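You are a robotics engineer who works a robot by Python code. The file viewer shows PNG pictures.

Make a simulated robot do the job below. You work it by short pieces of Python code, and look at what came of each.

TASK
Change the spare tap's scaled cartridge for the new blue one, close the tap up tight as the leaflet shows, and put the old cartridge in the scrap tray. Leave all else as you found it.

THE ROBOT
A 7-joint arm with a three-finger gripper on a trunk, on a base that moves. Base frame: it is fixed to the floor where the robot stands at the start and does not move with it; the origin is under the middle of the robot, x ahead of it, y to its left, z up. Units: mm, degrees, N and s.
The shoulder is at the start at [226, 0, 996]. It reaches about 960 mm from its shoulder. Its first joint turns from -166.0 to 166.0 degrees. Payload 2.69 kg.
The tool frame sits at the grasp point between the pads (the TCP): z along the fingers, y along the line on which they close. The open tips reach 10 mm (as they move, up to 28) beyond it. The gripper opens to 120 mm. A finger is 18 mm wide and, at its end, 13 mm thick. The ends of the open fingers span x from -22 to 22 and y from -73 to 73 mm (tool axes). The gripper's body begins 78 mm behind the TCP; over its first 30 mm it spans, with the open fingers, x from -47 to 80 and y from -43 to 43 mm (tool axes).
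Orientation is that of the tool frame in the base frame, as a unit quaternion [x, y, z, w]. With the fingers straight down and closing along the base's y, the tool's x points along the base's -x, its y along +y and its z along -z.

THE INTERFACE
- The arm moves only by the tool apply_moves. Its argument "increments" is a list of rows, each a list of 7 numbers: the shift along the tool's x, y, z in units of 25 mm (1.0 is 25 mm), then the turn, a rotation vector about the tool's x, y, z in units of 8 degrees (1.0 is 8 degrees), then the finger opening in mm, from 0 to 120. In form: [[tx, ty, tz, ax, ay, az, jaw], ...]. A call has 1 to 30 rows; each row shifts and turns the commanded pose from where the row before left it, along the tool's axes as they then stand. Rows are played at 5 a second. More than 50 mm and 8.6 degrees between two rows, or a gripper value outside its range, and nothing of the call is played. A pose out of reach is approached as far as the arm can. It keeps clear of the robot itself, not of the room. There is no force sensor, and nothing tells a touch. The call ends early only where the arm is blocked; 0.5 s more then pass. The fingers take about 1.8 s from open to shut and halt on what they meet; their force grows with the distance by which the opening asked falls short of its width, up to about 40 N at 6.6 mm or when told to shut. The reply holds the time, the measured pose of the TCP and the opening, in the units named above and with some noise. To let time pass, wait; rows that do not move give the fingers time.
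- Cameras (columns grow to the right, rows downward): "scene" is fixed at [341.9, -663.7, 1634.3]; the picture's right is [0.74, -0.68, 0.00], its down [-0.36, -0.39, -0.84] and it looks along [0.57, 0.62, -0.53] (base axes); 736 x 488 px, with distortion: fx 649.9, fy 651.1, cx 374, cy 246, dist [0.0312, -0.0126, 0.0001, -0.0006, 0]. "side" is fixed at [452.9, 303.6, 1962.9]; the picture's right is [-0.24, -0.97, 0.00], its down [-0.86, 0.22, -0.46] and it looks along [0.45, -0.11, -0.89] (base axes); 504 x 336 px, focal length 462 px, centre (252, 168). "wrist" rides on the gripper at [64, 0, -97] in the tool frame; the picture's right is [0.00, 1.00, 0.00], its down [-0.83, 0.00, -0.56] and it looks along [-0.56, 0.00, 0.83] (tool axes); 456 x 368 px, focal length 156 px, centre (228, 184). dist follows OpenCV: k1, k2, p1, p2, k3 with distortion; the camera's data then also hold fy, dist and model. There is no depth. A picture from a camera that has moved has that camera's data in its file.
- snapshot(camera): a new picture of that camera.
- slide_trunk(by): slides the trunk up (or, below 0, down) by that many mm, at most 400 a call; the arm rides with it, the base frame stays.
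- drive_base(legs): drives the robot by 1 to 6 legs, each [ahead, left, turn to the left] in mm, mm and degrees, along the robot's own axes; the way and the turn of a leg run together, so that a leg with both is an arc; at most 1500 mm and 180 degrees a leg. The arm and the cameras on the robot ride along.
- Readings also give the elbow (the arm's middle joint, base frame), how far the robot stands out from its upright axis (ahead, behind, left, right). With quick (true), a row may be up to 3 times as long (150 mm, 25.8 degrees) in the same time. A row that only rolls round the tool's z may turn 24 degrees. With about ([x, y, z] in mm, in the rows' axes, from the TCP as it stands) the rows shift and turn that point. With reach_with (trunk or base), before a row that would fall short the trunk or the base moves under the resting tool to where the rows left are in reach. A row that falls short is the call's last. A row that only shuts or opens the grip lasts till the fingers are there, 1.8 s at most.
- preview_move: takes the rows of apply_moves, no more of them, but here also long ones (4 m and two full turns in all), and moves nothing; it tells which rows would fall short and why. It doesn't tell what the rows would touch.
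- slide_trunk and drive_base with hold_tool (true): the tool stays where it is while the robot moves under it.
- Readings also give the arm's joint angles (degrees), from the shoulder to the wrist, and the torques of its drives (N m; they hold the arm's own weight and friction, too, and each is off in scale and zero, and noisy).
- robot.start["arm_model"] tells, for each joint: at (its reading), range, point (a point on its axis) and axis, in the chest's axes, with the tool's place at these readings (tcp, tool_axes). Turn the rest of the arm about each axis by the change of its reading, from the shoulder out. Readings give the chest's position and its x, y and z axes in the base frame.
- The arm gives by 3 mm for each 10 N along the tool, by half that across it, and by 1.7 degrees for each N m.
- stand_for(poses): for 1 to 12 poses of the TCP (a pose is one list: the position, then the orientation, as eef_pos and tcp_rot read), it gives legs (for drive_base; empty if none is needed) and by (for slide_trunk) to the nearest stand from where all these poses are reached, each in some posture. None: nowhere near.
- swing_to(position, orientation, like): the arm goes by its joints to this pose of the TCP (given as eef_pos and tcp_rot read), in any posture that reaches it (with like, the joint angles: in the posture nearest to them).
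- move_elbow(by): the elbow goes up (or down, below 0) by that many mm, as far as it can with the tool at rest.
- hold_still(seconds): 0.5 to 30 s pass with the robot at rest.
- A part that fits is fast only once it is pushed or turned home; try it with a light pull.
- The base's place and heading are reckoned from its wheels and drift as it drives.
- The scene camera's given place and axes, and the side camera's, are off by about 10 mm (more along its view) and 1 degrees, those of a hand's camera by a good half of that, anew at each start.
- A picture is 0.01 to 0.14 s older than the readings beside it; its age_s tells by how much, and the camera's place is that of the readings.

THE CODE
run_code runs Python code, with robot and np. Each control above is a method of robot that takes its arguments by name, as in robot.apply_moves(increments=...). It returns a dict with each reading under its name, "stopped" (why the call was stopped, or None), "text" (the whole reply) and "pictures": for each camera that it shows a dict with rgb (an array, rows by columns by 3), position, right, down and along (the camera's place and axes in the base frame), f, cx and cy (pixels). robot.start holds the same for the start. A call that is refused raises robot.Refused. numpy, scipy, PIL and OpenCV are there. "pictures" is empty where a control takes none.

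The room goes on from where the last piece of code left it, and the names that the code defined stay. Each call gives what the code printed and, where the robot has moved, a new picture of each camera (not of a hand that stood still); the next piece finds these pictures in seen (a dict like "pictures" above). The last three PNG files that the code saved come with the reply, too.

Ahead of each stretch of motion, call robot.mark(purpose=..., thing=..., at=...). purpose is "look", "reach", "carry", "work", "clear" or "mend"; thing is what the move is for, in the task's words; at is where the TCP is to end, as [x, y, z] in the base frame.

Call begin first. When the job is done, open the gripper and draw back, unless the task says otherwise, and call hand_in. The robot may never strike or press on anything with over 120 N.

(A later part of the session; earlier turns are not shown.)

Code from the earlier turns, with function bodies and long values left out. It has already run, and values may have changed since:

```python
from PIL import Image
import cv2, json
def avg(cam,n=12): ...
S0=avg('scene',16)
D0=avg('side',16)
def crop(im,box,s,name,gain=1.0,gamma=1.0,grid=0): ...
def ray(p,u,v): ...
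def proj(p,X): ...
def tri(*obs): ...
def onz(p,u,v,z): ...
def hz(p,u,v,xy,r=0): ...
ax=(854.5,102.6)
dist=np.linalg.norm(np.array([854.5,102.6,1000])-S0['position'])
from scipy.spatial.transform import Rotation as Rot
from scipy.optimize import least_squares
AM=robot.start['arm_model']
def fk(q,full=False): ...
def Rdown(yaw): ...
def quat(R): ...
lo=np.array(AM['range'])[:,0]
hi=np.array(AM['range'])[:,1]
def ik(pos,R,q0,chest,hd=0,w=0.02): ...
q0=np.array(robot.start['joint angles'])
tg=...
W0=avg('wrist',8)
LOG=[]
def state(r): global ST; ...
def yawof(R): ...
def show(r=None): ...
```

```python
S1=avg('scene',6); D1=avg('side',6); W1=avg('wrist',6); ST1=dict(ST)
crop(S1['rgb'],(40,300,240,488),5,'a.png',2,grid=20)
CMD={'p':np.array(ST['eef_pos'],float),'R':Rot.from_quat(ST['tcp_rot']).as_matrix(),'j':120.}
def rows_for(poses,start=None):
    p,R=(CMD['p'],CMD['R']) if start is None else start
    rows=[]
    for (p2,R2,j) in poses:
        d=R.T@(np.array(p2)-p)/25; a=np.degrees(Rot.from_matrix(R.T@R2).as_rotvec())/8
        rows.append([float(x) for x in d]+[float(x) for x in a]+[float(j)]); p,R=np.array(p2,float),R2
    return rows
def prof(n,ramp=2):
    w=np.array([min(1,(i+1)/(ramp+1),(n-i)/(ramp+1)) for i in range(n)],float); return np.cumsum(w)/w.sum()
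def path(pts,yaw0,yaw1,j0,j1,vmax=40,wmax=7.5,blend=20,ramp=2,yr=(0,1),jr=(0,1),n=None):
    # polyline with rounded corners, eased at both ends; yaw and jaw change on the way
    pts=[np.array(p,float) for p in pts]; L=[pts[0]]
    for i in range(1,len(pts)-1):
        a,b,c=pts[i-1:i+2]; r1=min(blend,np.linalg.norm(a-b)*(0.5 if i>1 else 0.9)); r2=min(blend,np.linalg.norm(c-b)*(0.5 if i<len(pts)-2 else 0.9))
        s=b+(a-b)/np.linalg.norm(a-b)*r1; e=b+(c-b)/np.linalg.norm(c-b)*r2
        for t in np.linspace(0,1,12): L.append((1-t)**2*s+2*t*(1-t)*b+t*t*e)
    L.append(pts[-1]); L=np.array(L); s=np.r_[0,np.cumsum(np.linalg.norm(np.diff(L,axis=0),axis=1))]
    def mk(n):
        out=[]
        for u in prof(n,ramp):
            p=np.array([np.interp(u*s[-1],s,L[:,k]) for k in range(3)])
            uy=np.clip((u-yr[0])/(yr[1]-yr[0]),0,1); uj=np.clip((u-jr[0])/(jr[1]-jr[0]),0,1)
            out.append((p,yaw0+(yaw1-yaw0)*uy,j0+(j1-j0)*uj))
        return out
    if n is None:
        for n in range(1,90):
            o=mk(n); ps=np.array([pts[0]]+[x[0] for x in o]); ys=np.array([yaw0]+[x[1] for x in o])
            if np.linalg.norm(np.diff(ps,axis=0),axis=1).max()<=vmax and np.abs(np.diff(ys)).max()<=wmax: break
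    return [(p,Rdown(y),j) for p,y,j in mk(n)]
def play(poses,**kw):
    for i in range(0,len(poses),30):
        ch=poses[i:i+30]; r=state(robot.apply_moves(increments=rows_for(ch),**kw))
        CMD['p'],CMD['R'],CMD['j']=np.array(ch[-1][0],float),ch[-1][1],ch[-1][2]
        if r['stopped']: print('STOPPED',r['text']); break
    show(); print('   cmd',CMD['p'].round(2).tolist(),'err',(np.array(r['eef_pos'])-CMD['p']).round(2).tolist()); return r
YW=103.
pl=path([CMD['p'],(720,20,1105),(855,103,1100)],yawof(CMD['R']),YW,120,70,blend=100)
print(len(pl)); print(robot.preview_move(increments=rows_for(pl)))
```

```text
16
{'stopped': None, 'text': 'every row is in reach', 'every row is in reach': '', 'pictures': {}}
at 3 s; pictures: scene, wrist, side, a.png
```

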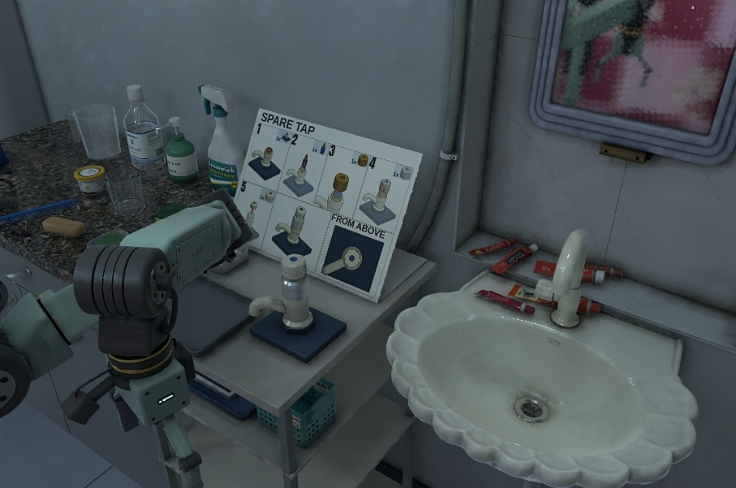

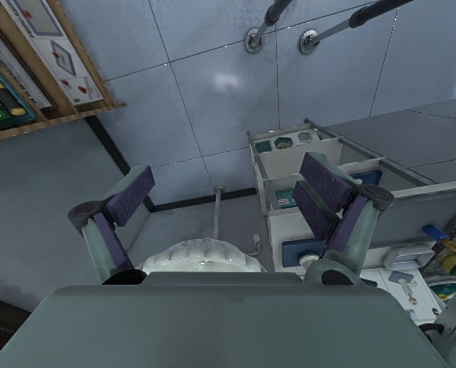

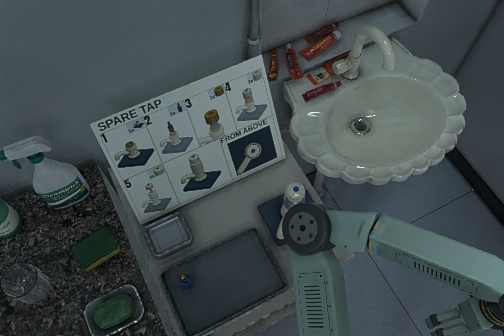

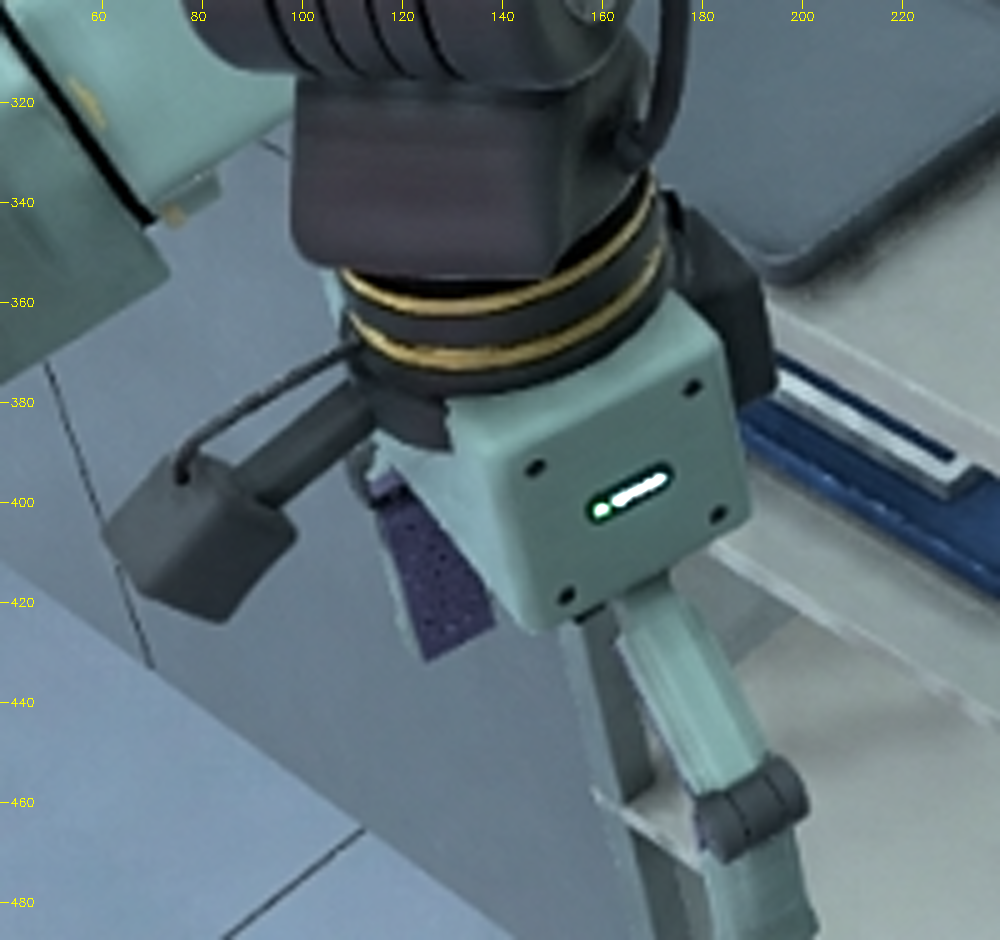

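```python
pl=path([CMD['p'],(720,20,1095),(855,103,1088)],yawof(CMD['R']),YW,120,70,blend=100)
play(pl)
VIEWS={}
def grab(name,n=8,cams=('wrist','scene','side')):
    v={c:avg(c,n) for c in cams}; v['st']=dict(ST); v['cmd']=(CMD['p'].copy(),CMD['R'].copy(),CMD['j']); VIEWS[name]=v; return v
v=grab('h1')
crop(v['wrist']['rgb'],(110,90,346,290),5,'a.png',1.4,grid=10)
crop(v['scene']['rgb'],(220,130,380,345),5,'b.png',1.8,grid=10)
print({k:x for k,x in v['wrist'].items() if k!='rgb'})
```

```text
t 7.3 pos [854.7, 104.1, 1087.8] yaw 102.8 tilt [0.09, -0.07] gap 70.1 stopped None 
   q [-42.5, 113.4, 68.6, 88.6, 65.5, 110.1, 22.0] tq [-0.23, 15.93, -8.07, -3.16, -0.05, -0.08, -0.1]
   cmd [855.0, 103.0, 1088.0] err [-0.3, 1.1, -0.2]
{'position': array([ 868.8,   43.7, 1185.3]), 'right': array([-1. , -0.2, -0. ]), 'down': array([-0.2,  0.8,  0.6]), 'along': array([-0.1,  0.5, -0.8]), 'f': 155.6, 'cx': 228.0, 'cy': 184.0, 'age_s': 0.045}
at 7 s; pictures: scene, wrist, side, a.png, b.png
```

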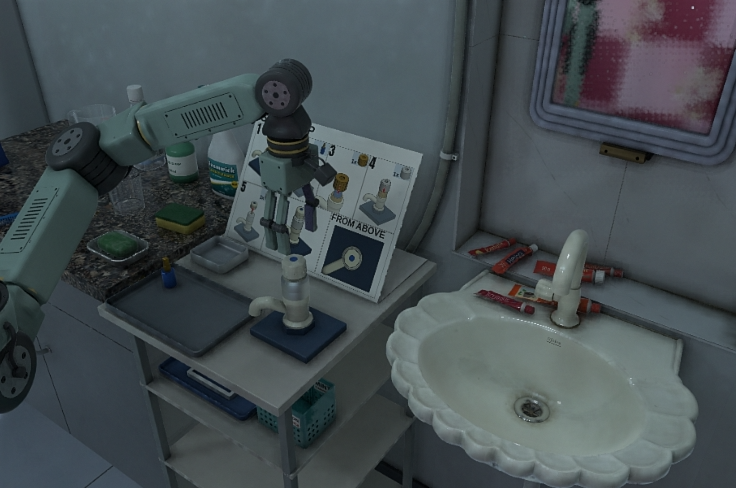

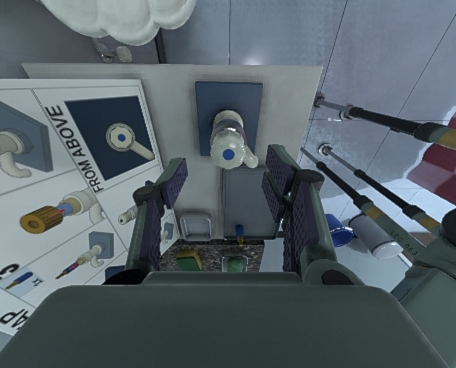

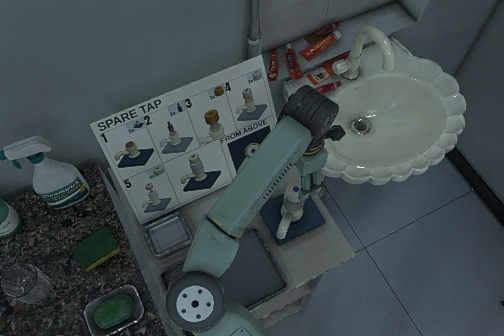

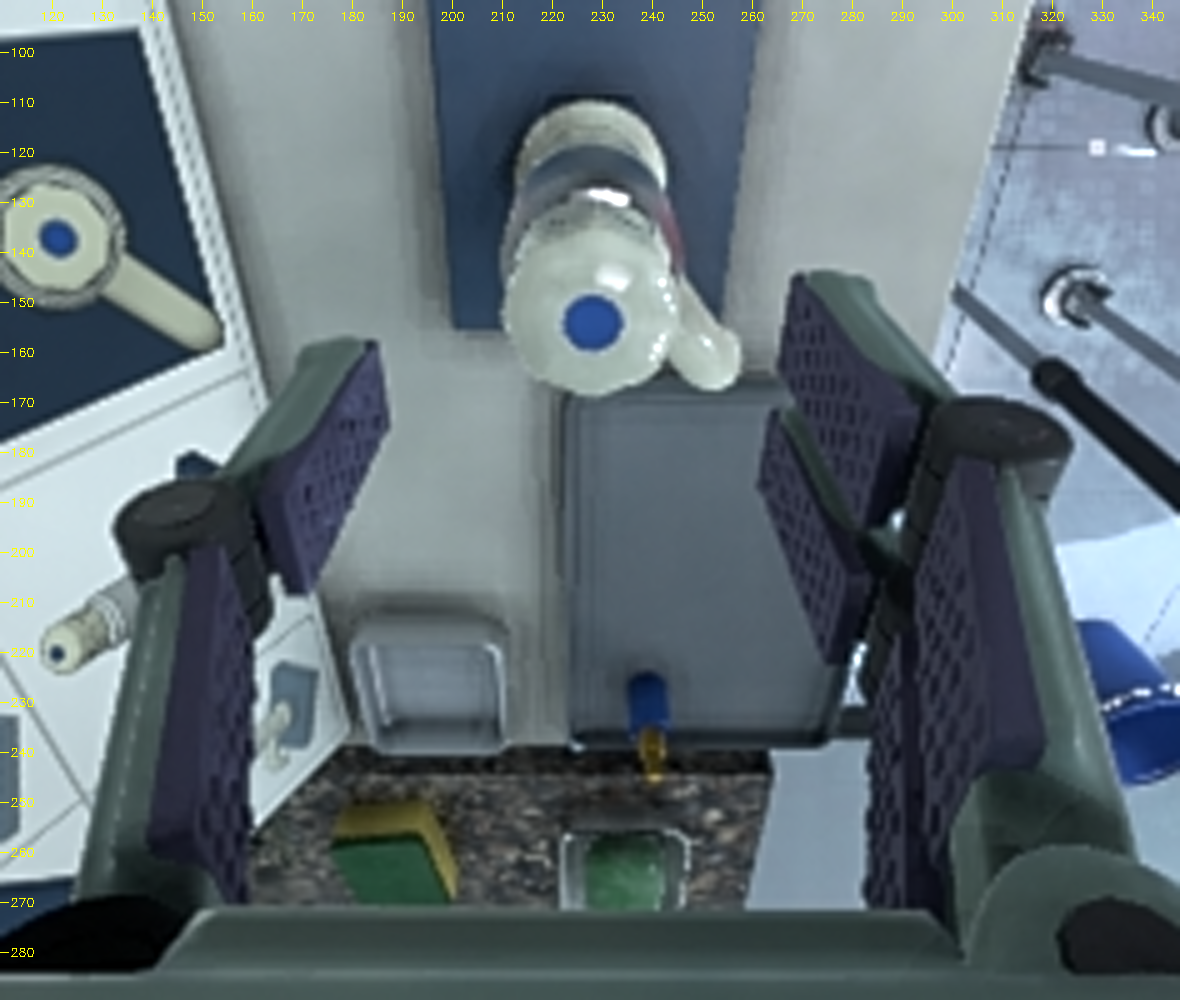

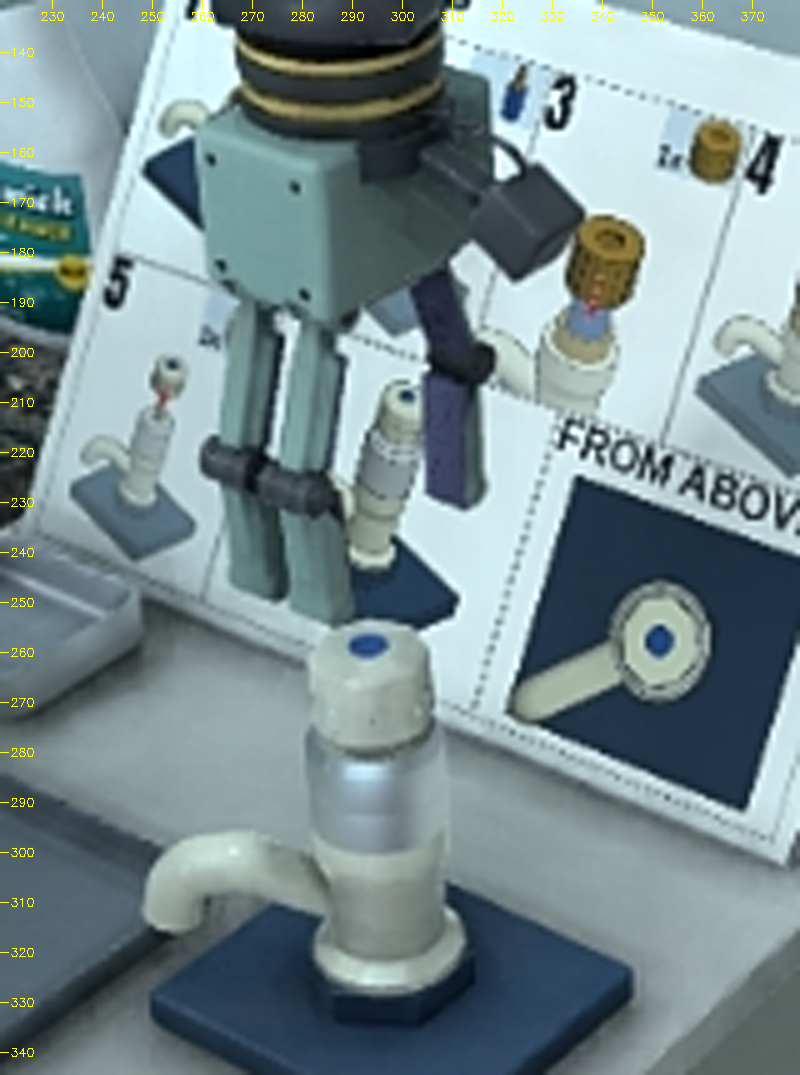

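```python
w=VIEWS['h1']['wrist']['rgb']
crop(w,(155,150,200,215),15,'a.png',2.0,0.8,grid=5)
crop(w,(252,138,305,228),12,'b.png',2.0,0.8,grid=5)
crop(w,(200,100,265,175),14,'c.png',1.2,1.5,grid=5)
```

```text
at 7 s; pictures: a.png, b.png, c.png
```

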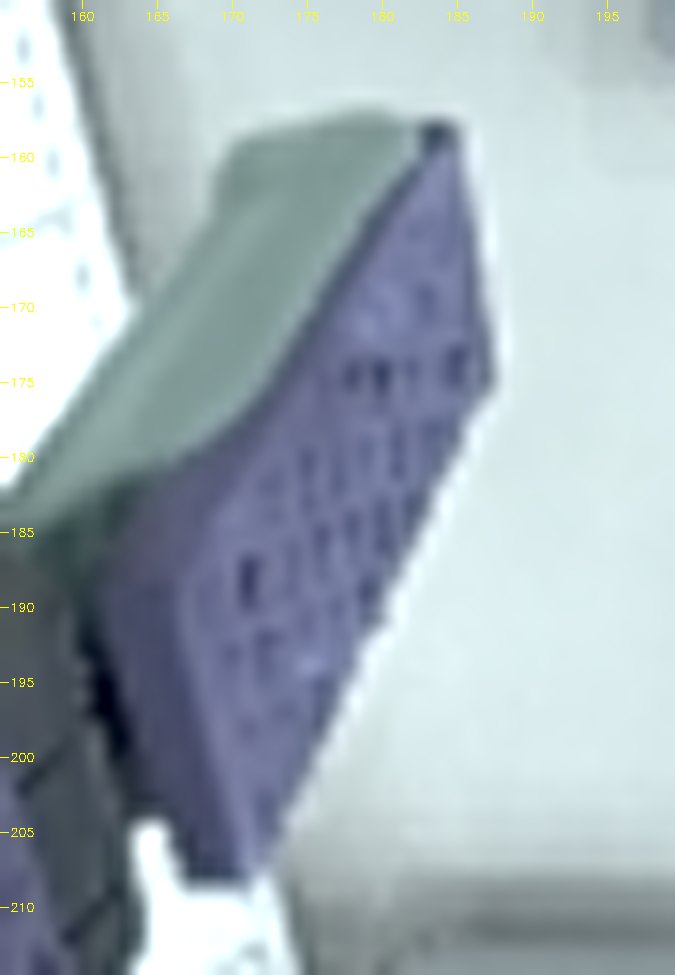

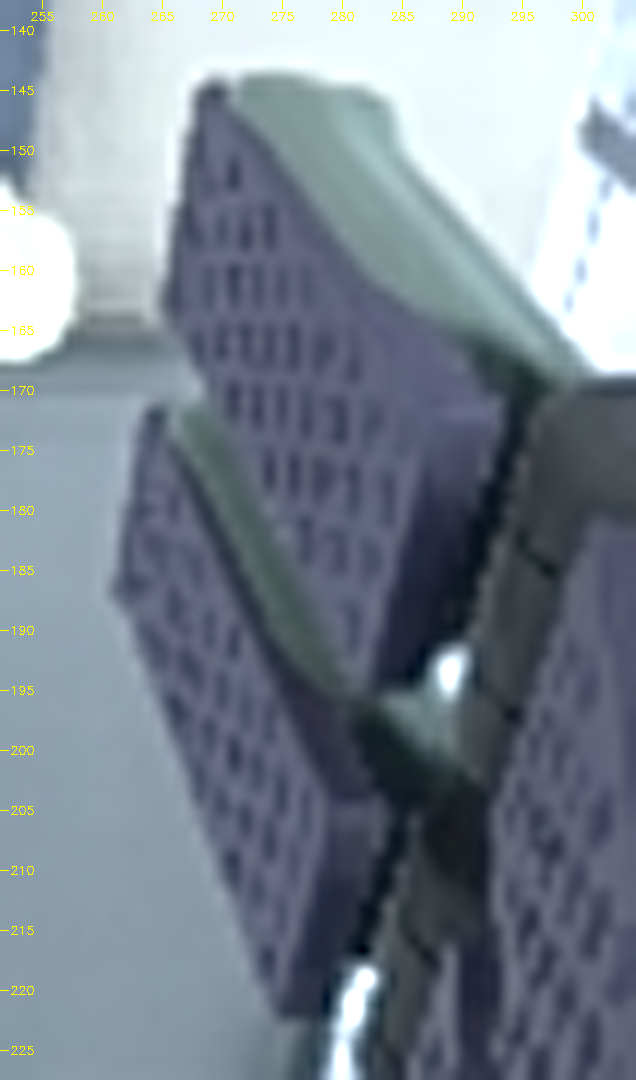

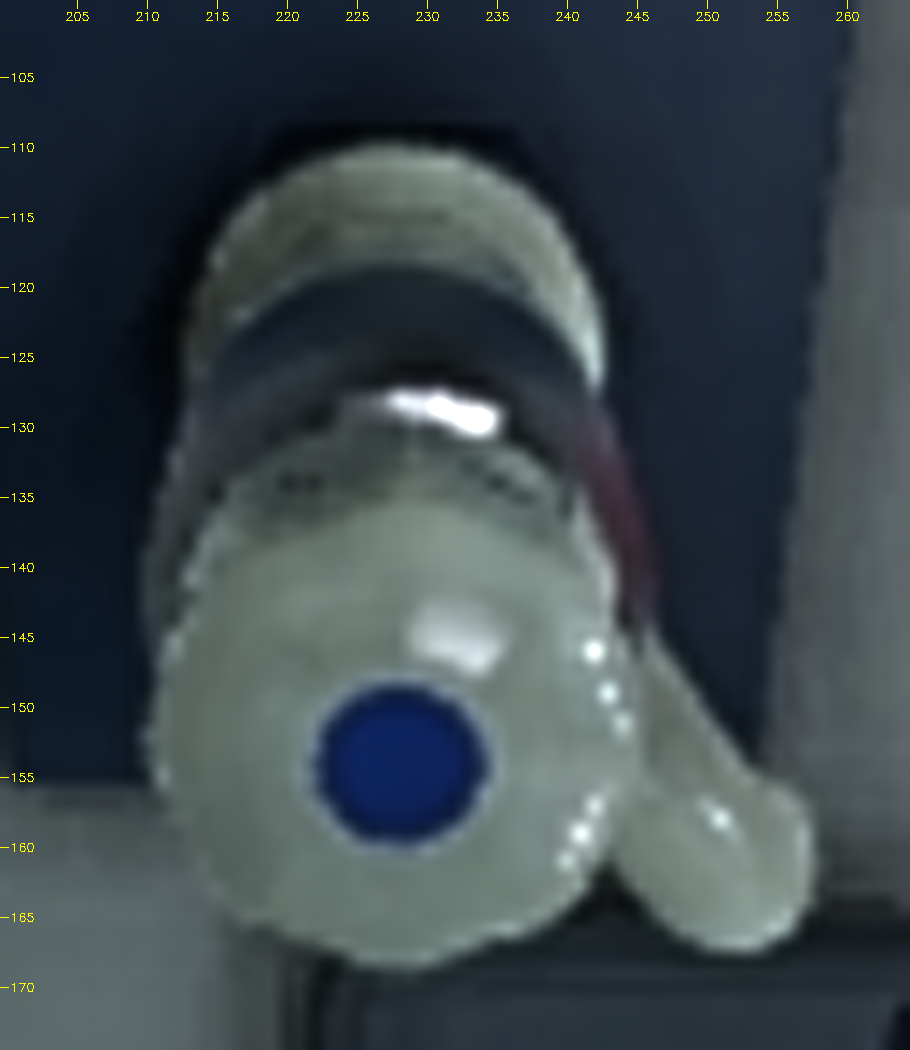

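```python
a=crop(w,(0,80,170,330),5,None,1.1); Image.fromarray(np.rot90(a,1)).save('a.png')
crop(W1['rgb'],(95,158,165,235),12,'b.png',2.4,0.8,grid=5)
crop(W1['rgb'],(285,145,360,248),10,'c.png',2.4,0.8,grid=5)
```

```text
at 7 s; pictures: a.png, b.png, c.png
```

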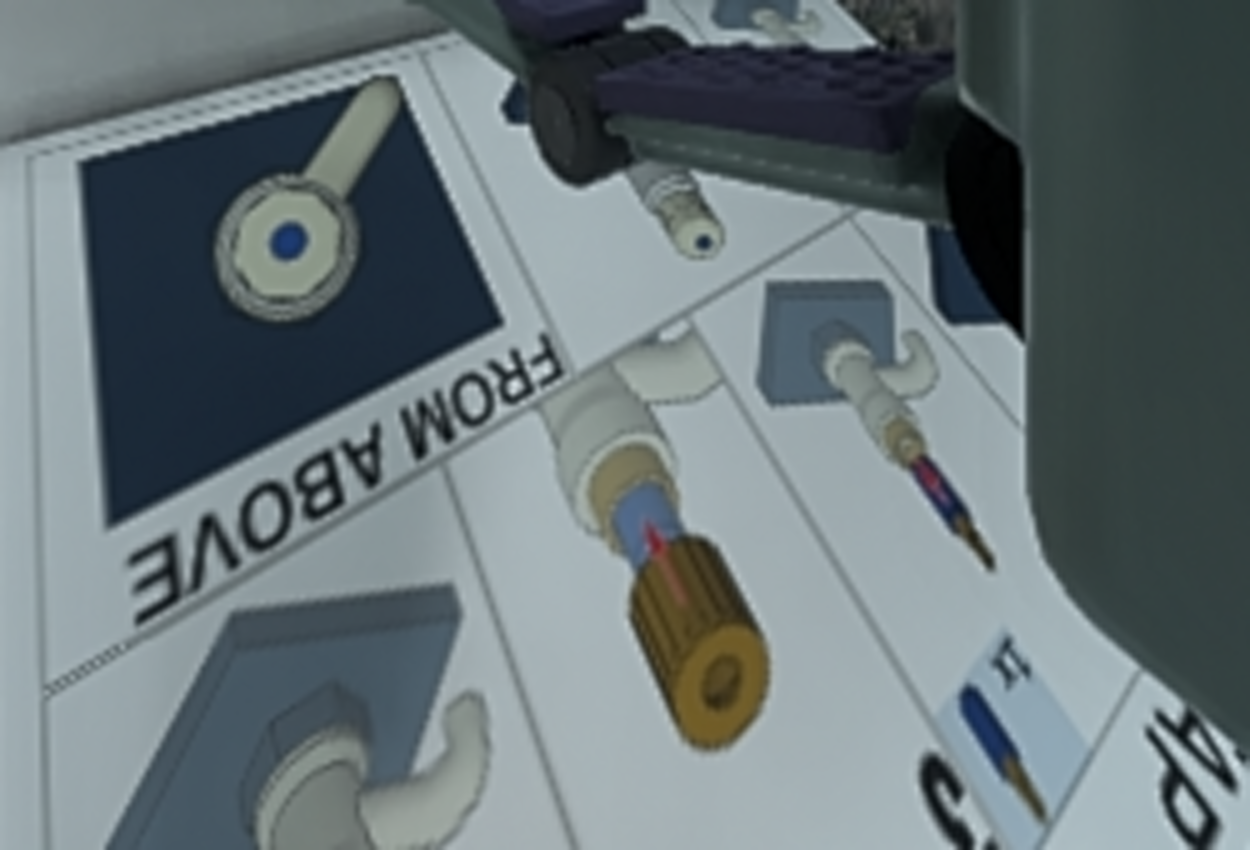

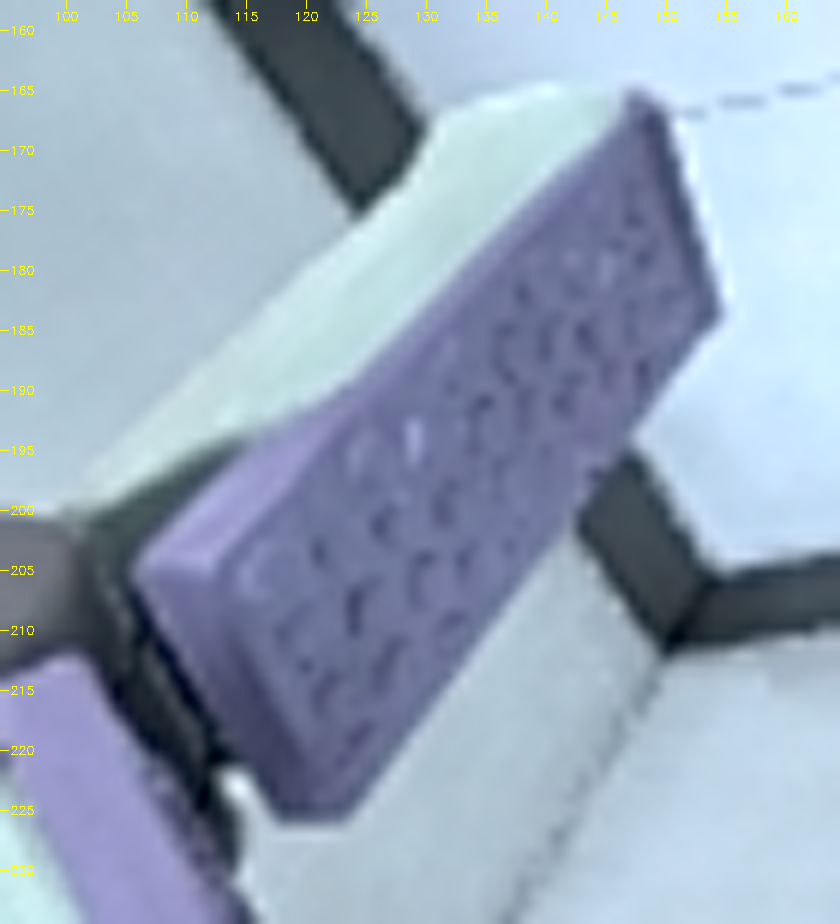

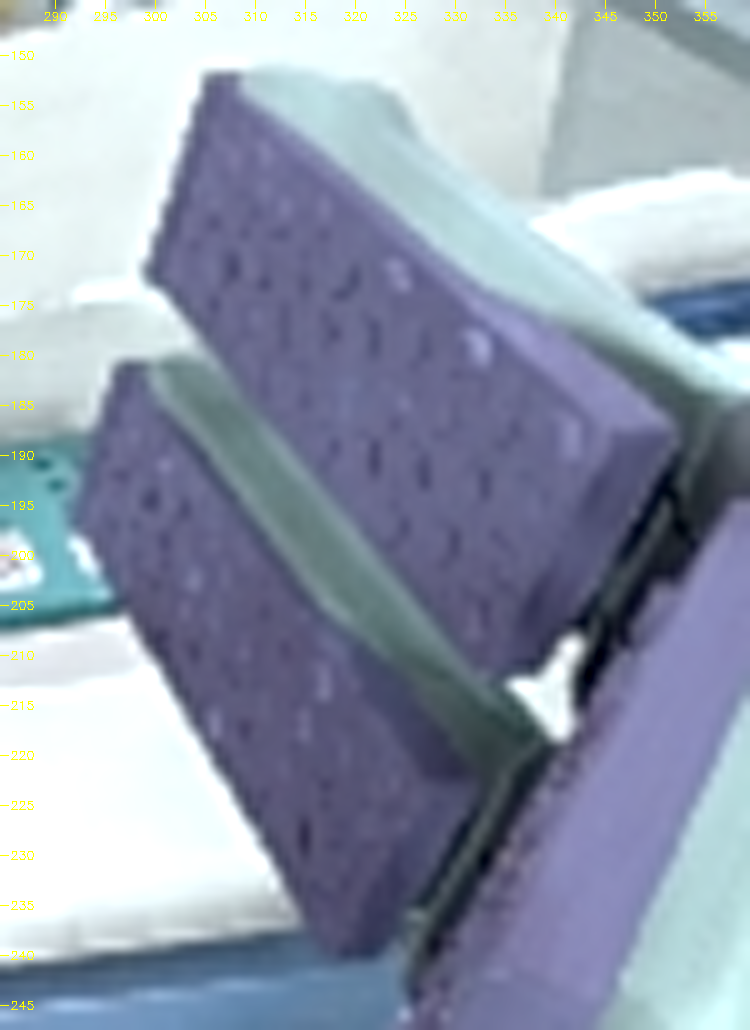

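```python
np.set_printoptions(precision=2,suppress=True)
padobs={119.9:dict(L=[(149.3,165.5),(154.6,183.5),(112.5,204.8),(123,226.2)],N=[(305,151.7),(298.5,171.7),(345,187.3),(335,212)],F=[(296,180.6),(291.3,197),(327.5,222),(317,240.2)]),
 70.1:dict(L=[(185,157.6),(187.6,175.2),(166.3,188.5),(171.5,208.5)],N=[(268,144.2),(264.7,163.3),(287,171.7),(282,195.3)],F=[(263.8,171.4),(260.8,187.2),(279,204.4),(274.5,222.5)])}
Rt=Rot.from_quat(robot.start['tcp_rot']).as_matrix(); w0=robot.start['pictures']['wrist']
print(Rt.T@(w0['position']-robot.start['eef_pos']),Rt.T@w0['right'],Rt.T@w0['down'],Rt.T@w0['along'])
al=np.array([-0.5557,0,0.8314]);C0=np.array([[0,1,0],[-al[2],0,al[0]],al]).T; c0=np.array([64.,0,-97])
def wcam(x):
    C=Rot.from_rotvec(np.radians(x[3:6])).as_matrix()@C0
    return dict(position=c0+x[:3],right=C[:,0],down=C[:,1],along=C[:,2],f=155.6,cx=227.5,cy=183.5)
def padres(x,zt,Lp,hw,off,dg):
    cam=wcam(x);res=[]
    for g,o in padobs.items():
        for k,(xc,sg) in dict(L=(0,-1),N=(off,1),F=(-off,1)).items():
            y=sg*(g+dg)/2;z=zt[g]
            X=np.array([[xc+hw,y,z],[xc-hw,y,z],[xc+hw,y,z-Lp],[xc-hw,y,z-Lp]])
            res.append((proj(cam,X)-np.array(o[k])).ravel())
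    return np.concatenate(res)
def f(z): return np.r_[padres(z[:6],{119.9:z[11],70.1:z[6]},z[7],z[8],z[9],z[10])/0.4,z[:3]/4,z[3:6]/0.5,(z[8]-9)/0.3,(z[9]-13)/0.3,z[10]/0.7,(z[11]-10)/0.5]
s=least_squares(f,np.r_[np.zeros(6),22,35,9,13,0,10]); print(s.x, np.sqrt(np.diag(np.linalg.inv(s.jac.T@s.jac)))); print((s.fun[:48]*0.4).reshape(-1,8))
WX=s.x[:6].copy()
def wview(v,x=None,pose=None):
    c=wcam(WX if x is None else x)
    if pose is None: p=np.array(v['st']['eef_pos']);R=Rot.from_quat(v['st']['tcp_rot']).as_matrix()
    else: p,R=pose
    return dict(position=p+R@c['position'],right=R@c['right'],down=R@c['down'],along=R@c['along'],f=c['f'],cx=c['cx'],cy=c['cy'])
c=wview(VIEWS['h1'])
for z in (1020,1030,1040): print(onz(c,228.1,154.1,z))
print(tri((c,228.1,154.1),(S0,293.2,258.6),(D0,295.5,188.4)))
```

```text
[ 64.6   -0.57 -98.6 ] [ 0.  1. -0.] [-0.83  0.   -0.56] [-0.56  0.    0.83]
[ 0.35 -0.43 -6.38 -0.57  1.18 -0.98 25.62 48.24  8.58 12.81  2.32 10.1 ] [0.35 0.4  0.77 0.14 0.17 0.12 0.55 0.32 0.08 0.1  0.43 0.5 ]
[[-0.19 -0.3  -0.41 -0.23 -0.45 -0.3   0.01  0.36]
 [-0.03  0.16  0.58 -0.15  0.7  -0.64 -2.16 -0.23]
 [ 0.47 -0.33  0.39 -0.78 -0.07  0.33  0.96  0.63]
 [-0.34  0.22 -0.56 -0.5   1.27  0.09  0.84  0.73]
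 [ 0.15  0.6   0.48 -0.11 -0.03 -0.01 -0.91 -0.28]
 [ 0.06  0.02  0.61 -0.6  -0.44  0.65 -0.44  0.4 ]]
[ 850.77  107.57 1020.  ]
[ 851.84  103.71 1030.  ]
[ 852.91   99.86 1040.  ]
(array([ 853.28,  102.58, 1030.99]), [1.5, 4.5, 3.2])
at 7 s; pictures: none, as the robot has not moved
```

```python
def rect(cam,im,ctr,z,half=30,s=14,gain=1.0,gamma=1.0,circles=(),cc=None):
    # top view of plane z: right = +x, up = +y
    n=int(2*half*s); u=(np.arange(n)+0.5)/s-half
    X,Y=np.meshgrid(ctr[0]+u,ctr[1]-u); uv=proj(cam,np.stack([X.ravel(),Y.ravel(),np.full(n*n,z)],1)).astype(np.float32).reshape(n,n,2)
    a=cv2.remap(im.astype(np.float32),uv[...,0],uv[...,1],cv2.INTER_CUBIC)
    a=np.clip(255*(np.clip(a*gain,0,255)/255)**gamma,0,255).astype(np.uint8).copy()
    for r in circles: cv2.circle(a,(n//2,n//2),int(r*s),(255,0,0),1)
    cv2.drawMarker(a,(n//2,n//2),(255,255,0),0,12,1)
    return a
a=rect(c,w,(851.9,103.7),1028,gain=1.25,gamma=1.8,circles=(20,)); 
X=onz(D0,295.5,188.4,1030); b=rect(D0,D0['rgb'],X,1028,gain=1.3,gamma=1.8,circles=(20,))
Image.fromarray(np.hstack([a,b])).save('a.png')
for i in range(5):
    r=robot.snapshot(camera='wrist'); p=r['pictures']['wrist']; print(p['position'],p['along']*100,p['right']*100,p['age_s'])
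print(r['text'])
```

```text
[ 868.8   43.7 1185.3] [-12.46  54.01 -83.24] [-97.43 -22.52  -0.03] 0.045
[ 868.8   43.7 1185.3] [-12.46  54.01 -83.24] [-97.43 -22.52  -0.03] 0.045
[ 868.8   43.7 1185.3] [-12.46  54.01 -83.24] [-97.43 -22.52  -0.03] 0.045
[ 868.8   43.7 1185.3] [-12.46  54.01 -83.24] [-97.43 -22.52  -0.03] 0.045
[ 868.8   43.7 1185.3] [-12.46  54.01 -83.24] [-97.43 -22.52  -0.03] 0.045
taken
at 7 s; pictures: a.png
```

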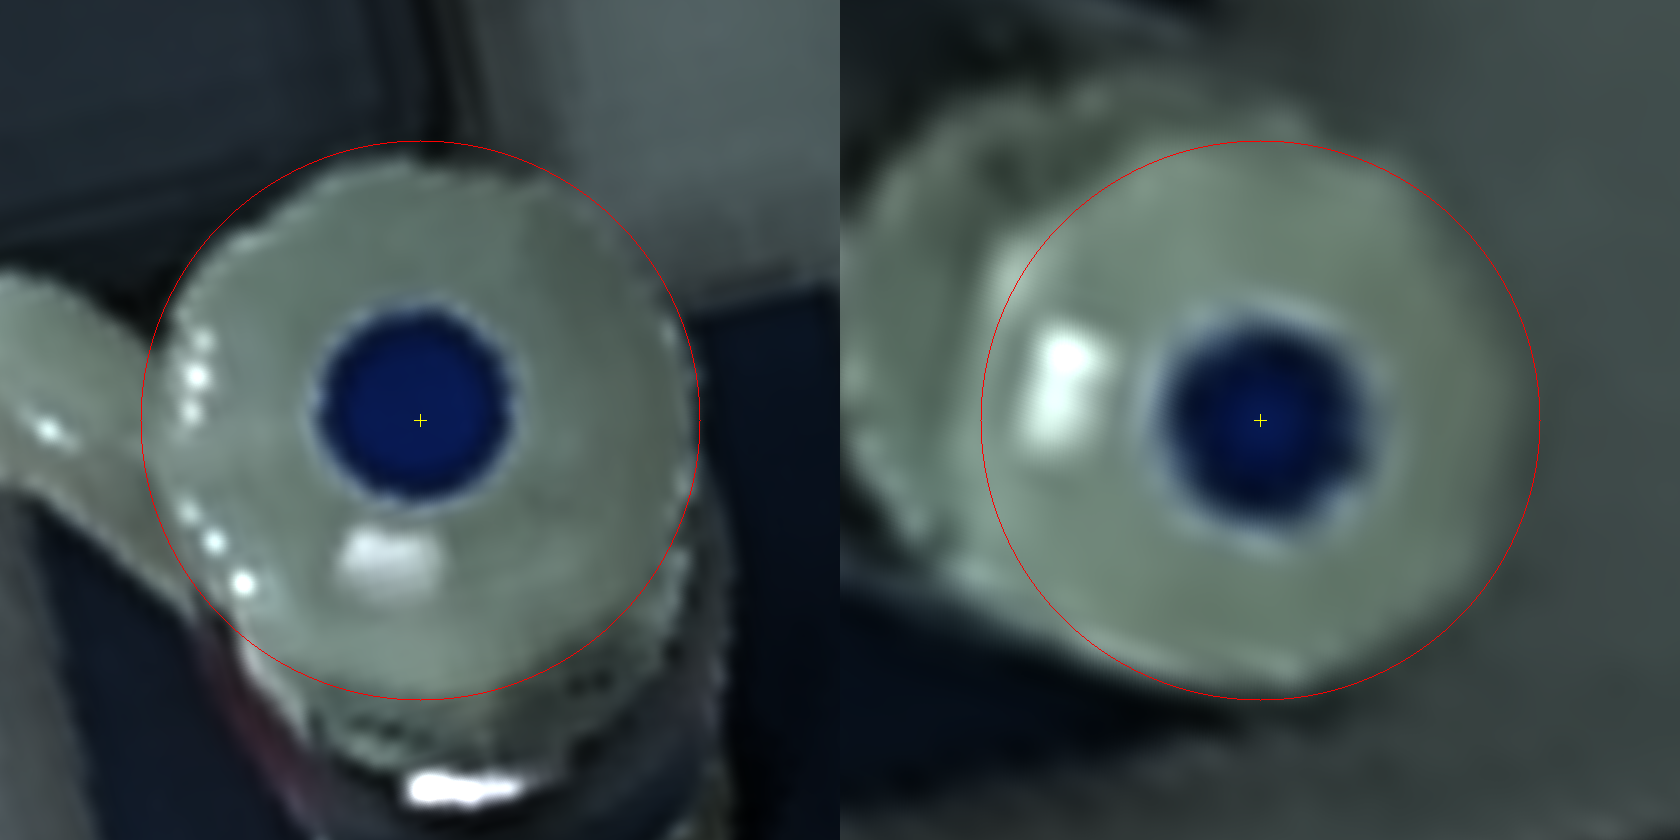

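```python
def cyaw(): return CMD.get('yaw',yawof(CMD['R']))
def go(pts,yaw=None,jaw=None,run=True,**kw):
    y0=cyaw(); y1=y0 if yaw is None else yaw; j1=CMD['j'] if jaw is None else jaw
    pl=path([CMD['p']]+list(pts),y0,y1,CMD['j'],j1,**kw)
    if not run: return pl
    r=play(pl); CMD['yaw']=y1; return r
robot.mark(purpose='reach',thing='tap handle',at=[852,103,1037])
go([(852.3,102.5,1037)],yaw=80.5,jaw=62,vmax=16,yr=(0,0.8))
v=grab('h2')
crop(v['wrist']['rgb'],(150,110,306,240),7,'a.png',1.4,grid=10)
crop(v['scene']['rgb'],(240,200,350,345),7,'b.png',1.8,grid=10)
```

```text
t 9.2 pos [851.5, 103.1, 1036.0] yaw 80.5 tilt [0.09, 0.07] gap 62.3 stopped None 
   q [-43.9, 108.7, 70.5, 95.2, 68.7, 106.6, 41.5] tq [-0.32, 15.86, -8.45, -3.29, -0.06, 0.0, -0.1]
   cmd [852.3, 102.5, 1037.0] err [-0.8, 0.6, -1.0]
at 9 s; pictures: scene, wrist, side, a.png, b.png
```

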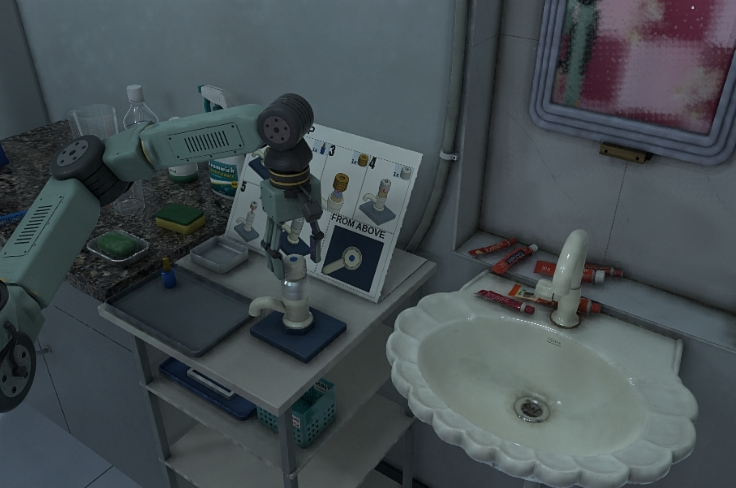

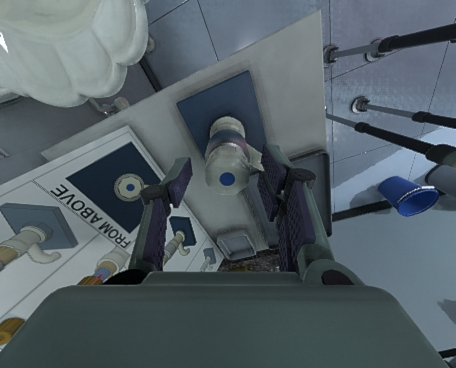

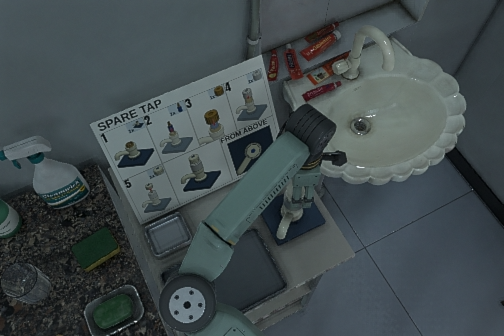

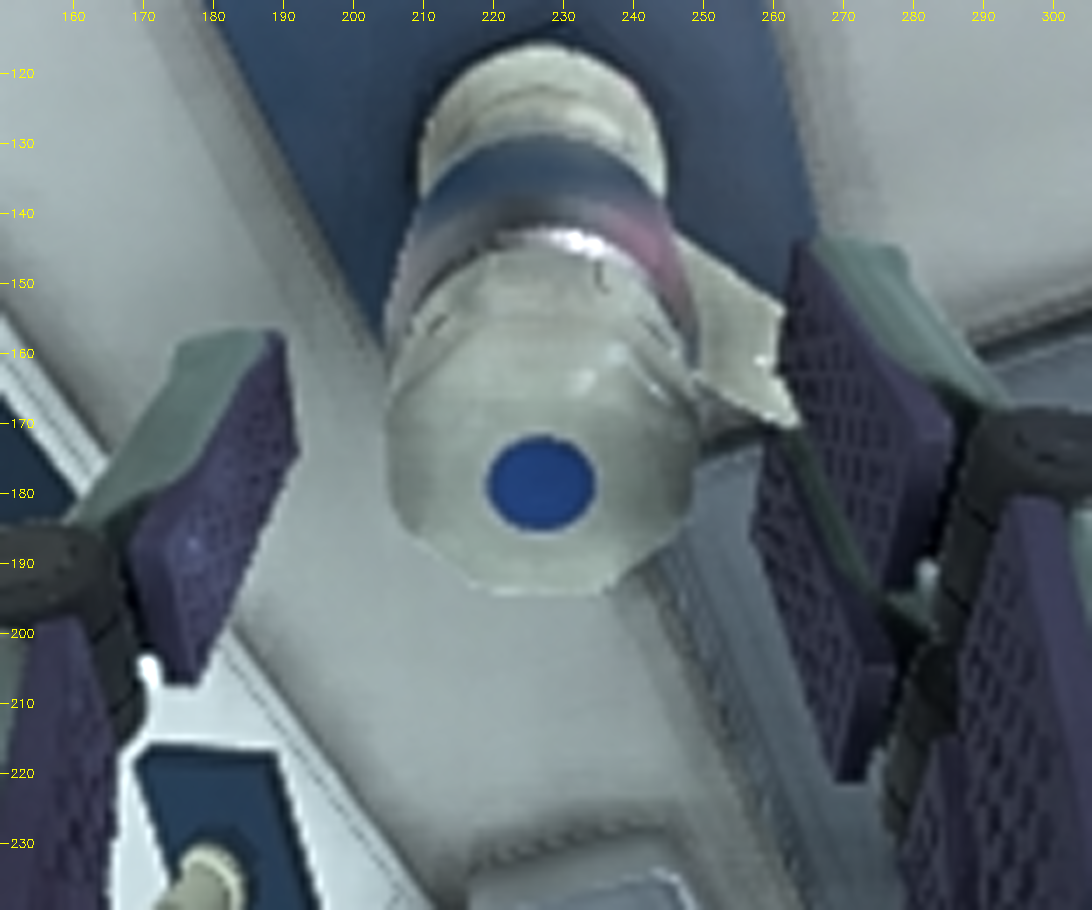

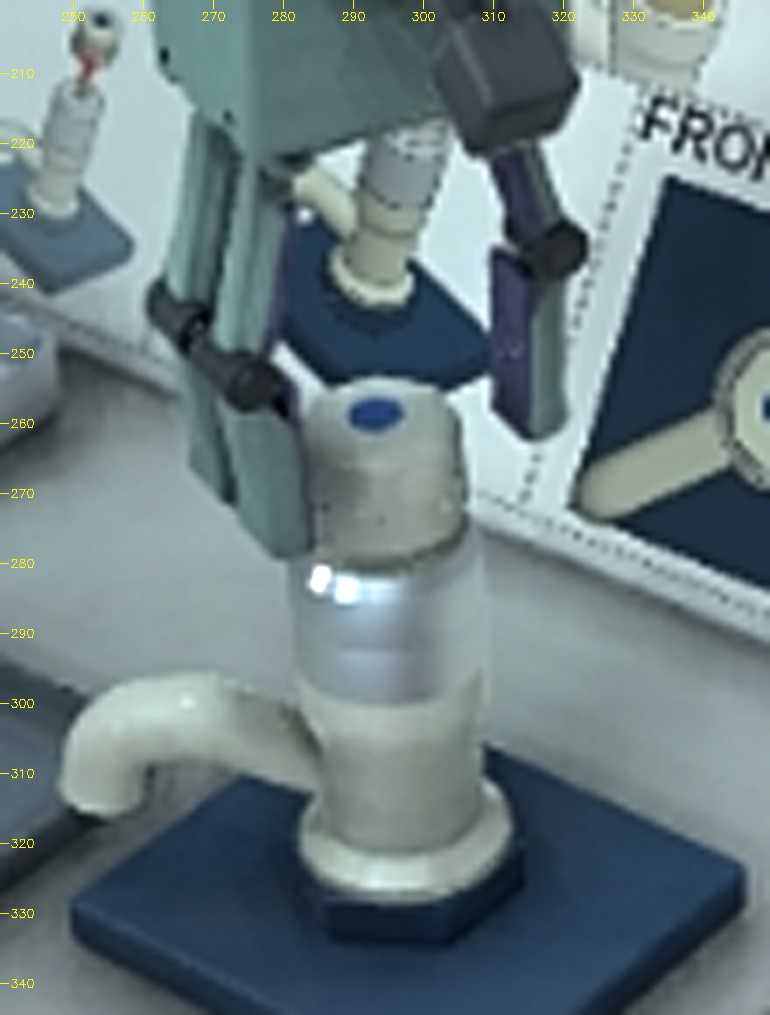

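```python
def blob(im,u,v,r,score=None,thr=0.5):
    x0,y0=int(u-r),int(v-r); a=im[y0:y0+2*r+1,x0:x0+2*r+1].astype(float)
    s=(a[...,2]-a[...,0])/(a.sum(2)+20) if score is None else score(a)
    s=cv2.resize(s,None,fx=8,fy=8,interpolation=cv2.INTER_CUBIC)
    m=(s>np.percentile(s,10)*(1-thr)+thr*np.percentile(s,97)).astype(np.uint8)
    cs,_=cv2.findContours(m,cv2.RETR_EXTERNAL,cv2.CHAIN_APPROX_NONE); c=max(cs,key=len)
    (cx,cy),(A,B),an=cv2.fitEllipse(c); return ((cx+.5)/8-.5+x0,(cy+.5)/8-.5+y0),(A/8,B/8,an)
rs=lambda a:-a[...,0]
d1=blob(VIEWS['h1']['wrist']['rgb'],228,154,9,rs); d2=blob(VIEWS['h2']['wrist']['rgb'],227,178,11,rs); print(d1,d2)
ds=blob(S0['rgb'],293,259,5,lambda a:a[...,2]-a[...,0]); dd=blob(D0['rgb'],295.5,188.4,5,rs); print(ds,dd)
c1=wview(VIEWS['h1'],pose=VIEWS['h1']['cmd'][:2]); c2=wview(VIEWS['h2'],pose=VIEWS['h2']['cmd'][:2])
print(tri((c1,*d1[0]),(c2,*d2[0])))
for z in (1024,1027,1030,1033): print(z,onz(c1,*d1[0],z),onz(c2,*d2[0],z))
def padpts(p,R,g,zt):
    X=[]
    for xc,sg in ((0,-1),(13,1),(-13,1)):
        for dx in (8.6,-8.6):
            for z in (zt,zt-48): X.append([xc+dx,sg*(g+2)/2,z])
    return p+np.array(X)@R.T
def overlay(cam,im,box,s,pts,name=None,gain=1.8,col=(255,0,0),**kw):
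    a=crop(im,box,s,None,gain,grid=10,**kw)
    for u,v in proj(cam,pts): cv2.circle(a,(int((u-box[0]+.5)*s),int((v-box[1]+.5)*s)),2,col,-1)
    if name: Image.fromarray(a).save(name)
    return a
a=overlay(S0,VIEWS['h2']['scene']['rgb'],(255,222,330,290),12,padpts(*VIEWS['h2']['cmd'][:2],62.3,26.7),'a.png')
a=overlay(S0,VIEWS['h1']['scene']['rgb'],(255,195,330,265),12,padpts(*VIEWS['h1']['cmd'][:2],70,25.7),'b.png')
a=overlay(c2,VIEWS['h2']['wrist']['rgb'],(160,135,300,230),8,padpts(*VIEWS['h2']['cmd'][:2],62.3,26.7),'c.png')
```

```text
((228.03844547271729, 154.16309547424316), (11.079422950744629, 11.735570907592773, 88.39071655273438)) ((226.89484405517578, 178.65301418304443), (13.399160385131836, 15.523470878601074, 88.38788604736328))
((293.1587142944336, 258.5463786125183), (4.541492462158203, 7.120149612426758, 84.7302474975586)) ((295.543110370636, 188.60834312438965), (5.296379566192627, 5.77564001083374, 100.66848754882812))
(array([ 851.66,  103.09, 1030.74]), [0.7, 0.7])
1024 [ 851.41  105.16 1024.  ] [ 851.76  107.66 1024.  ]
1027 [ 851.74  104.   1027.  ] [ 851.51  105.89 1027.  ]
1030 [ 852.08  102.84 1030.  ] [ 851.26  104.12 1030.  ]
1033 [ 852.41  101.68 1033.  ] [ 851.01  102.35 1033.  ]
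at 9 s; pictures: a.png, b.png, c.png
```

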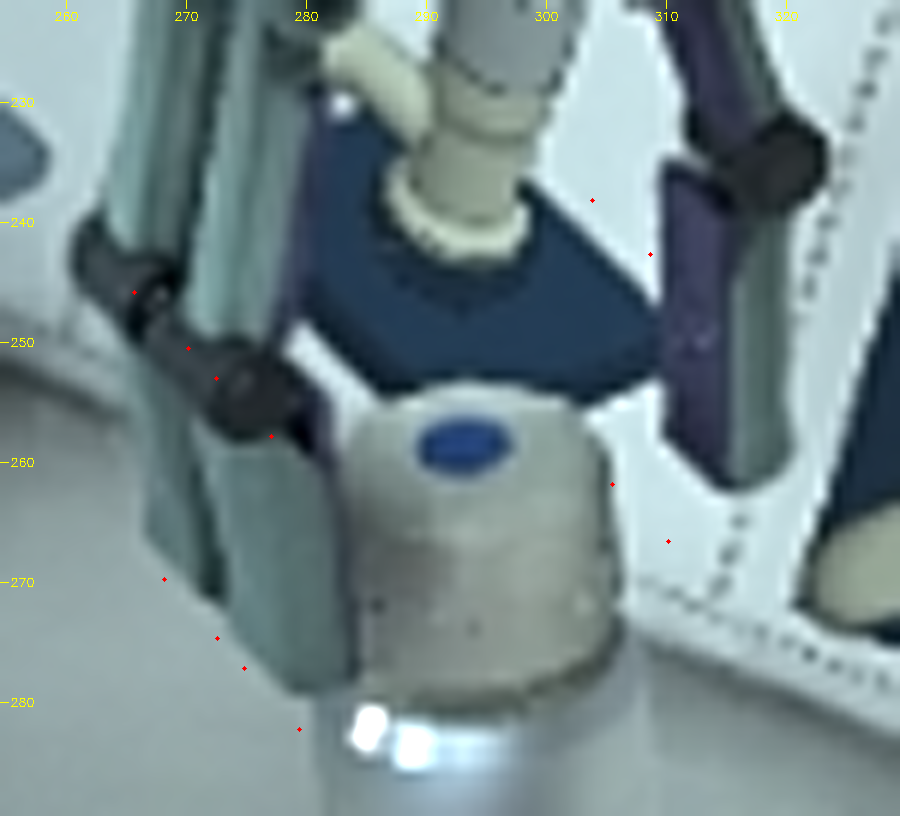

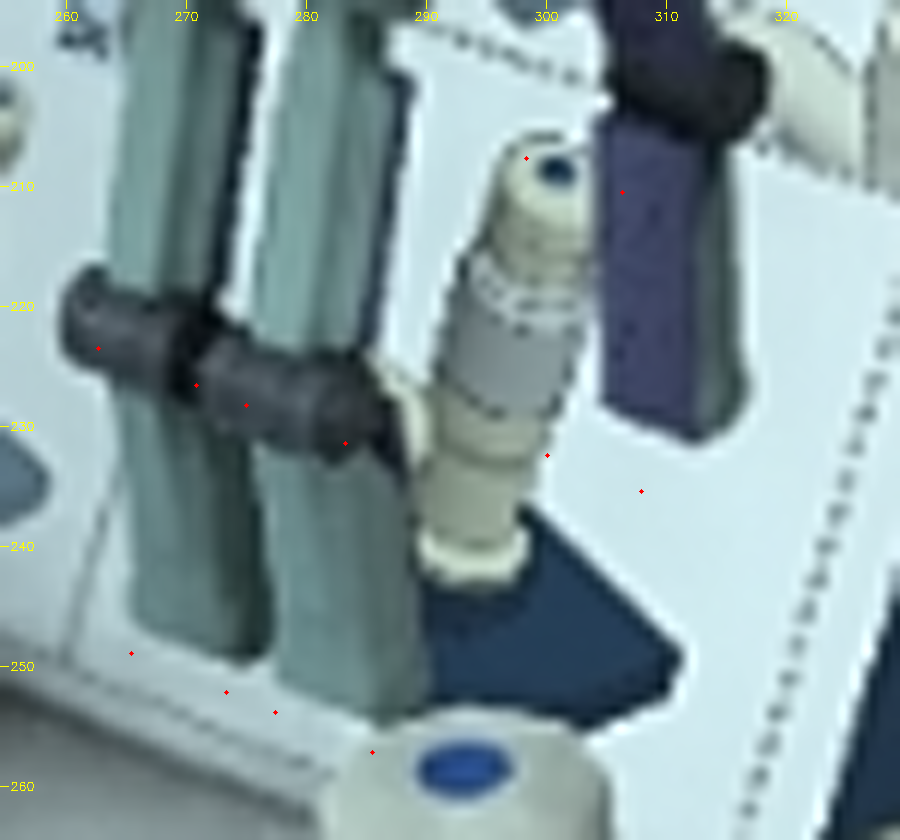

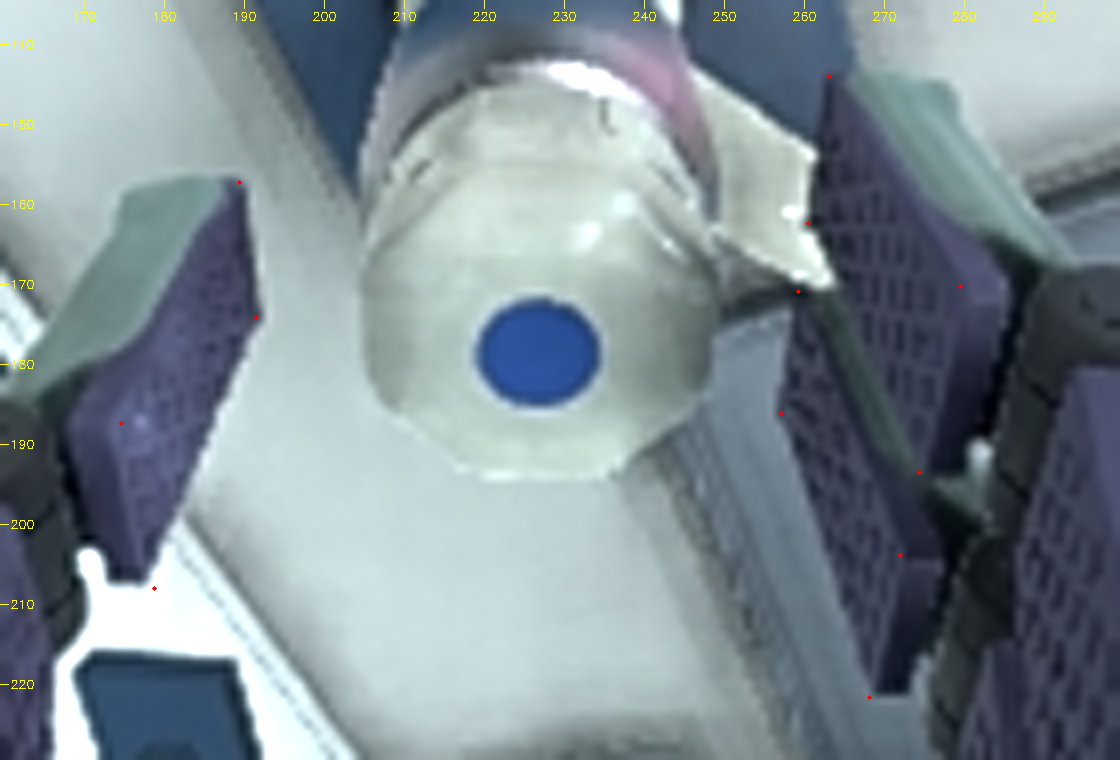

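```python
crop(VIEWS['h1']['wrist']['rgb'],(10,40,340,260),4,'a.png',1.3,grid=10)
crop(VIEWS['h2']['wrist']['rgb'],(30,0,350,275),4,'b.png',1.3,grid=10)
a=crop(S0['rgb'],(310,215,445,315),6,None,1.5,grid=10); b=crop(D0['rgb'],(215,110,350,210),6,None,1.5,grid=10)
Image.fromarray(np.vstack([a,b])).save('c.png')
```

```text
at 9 s; pictures: a.png, b.png, c.png
```

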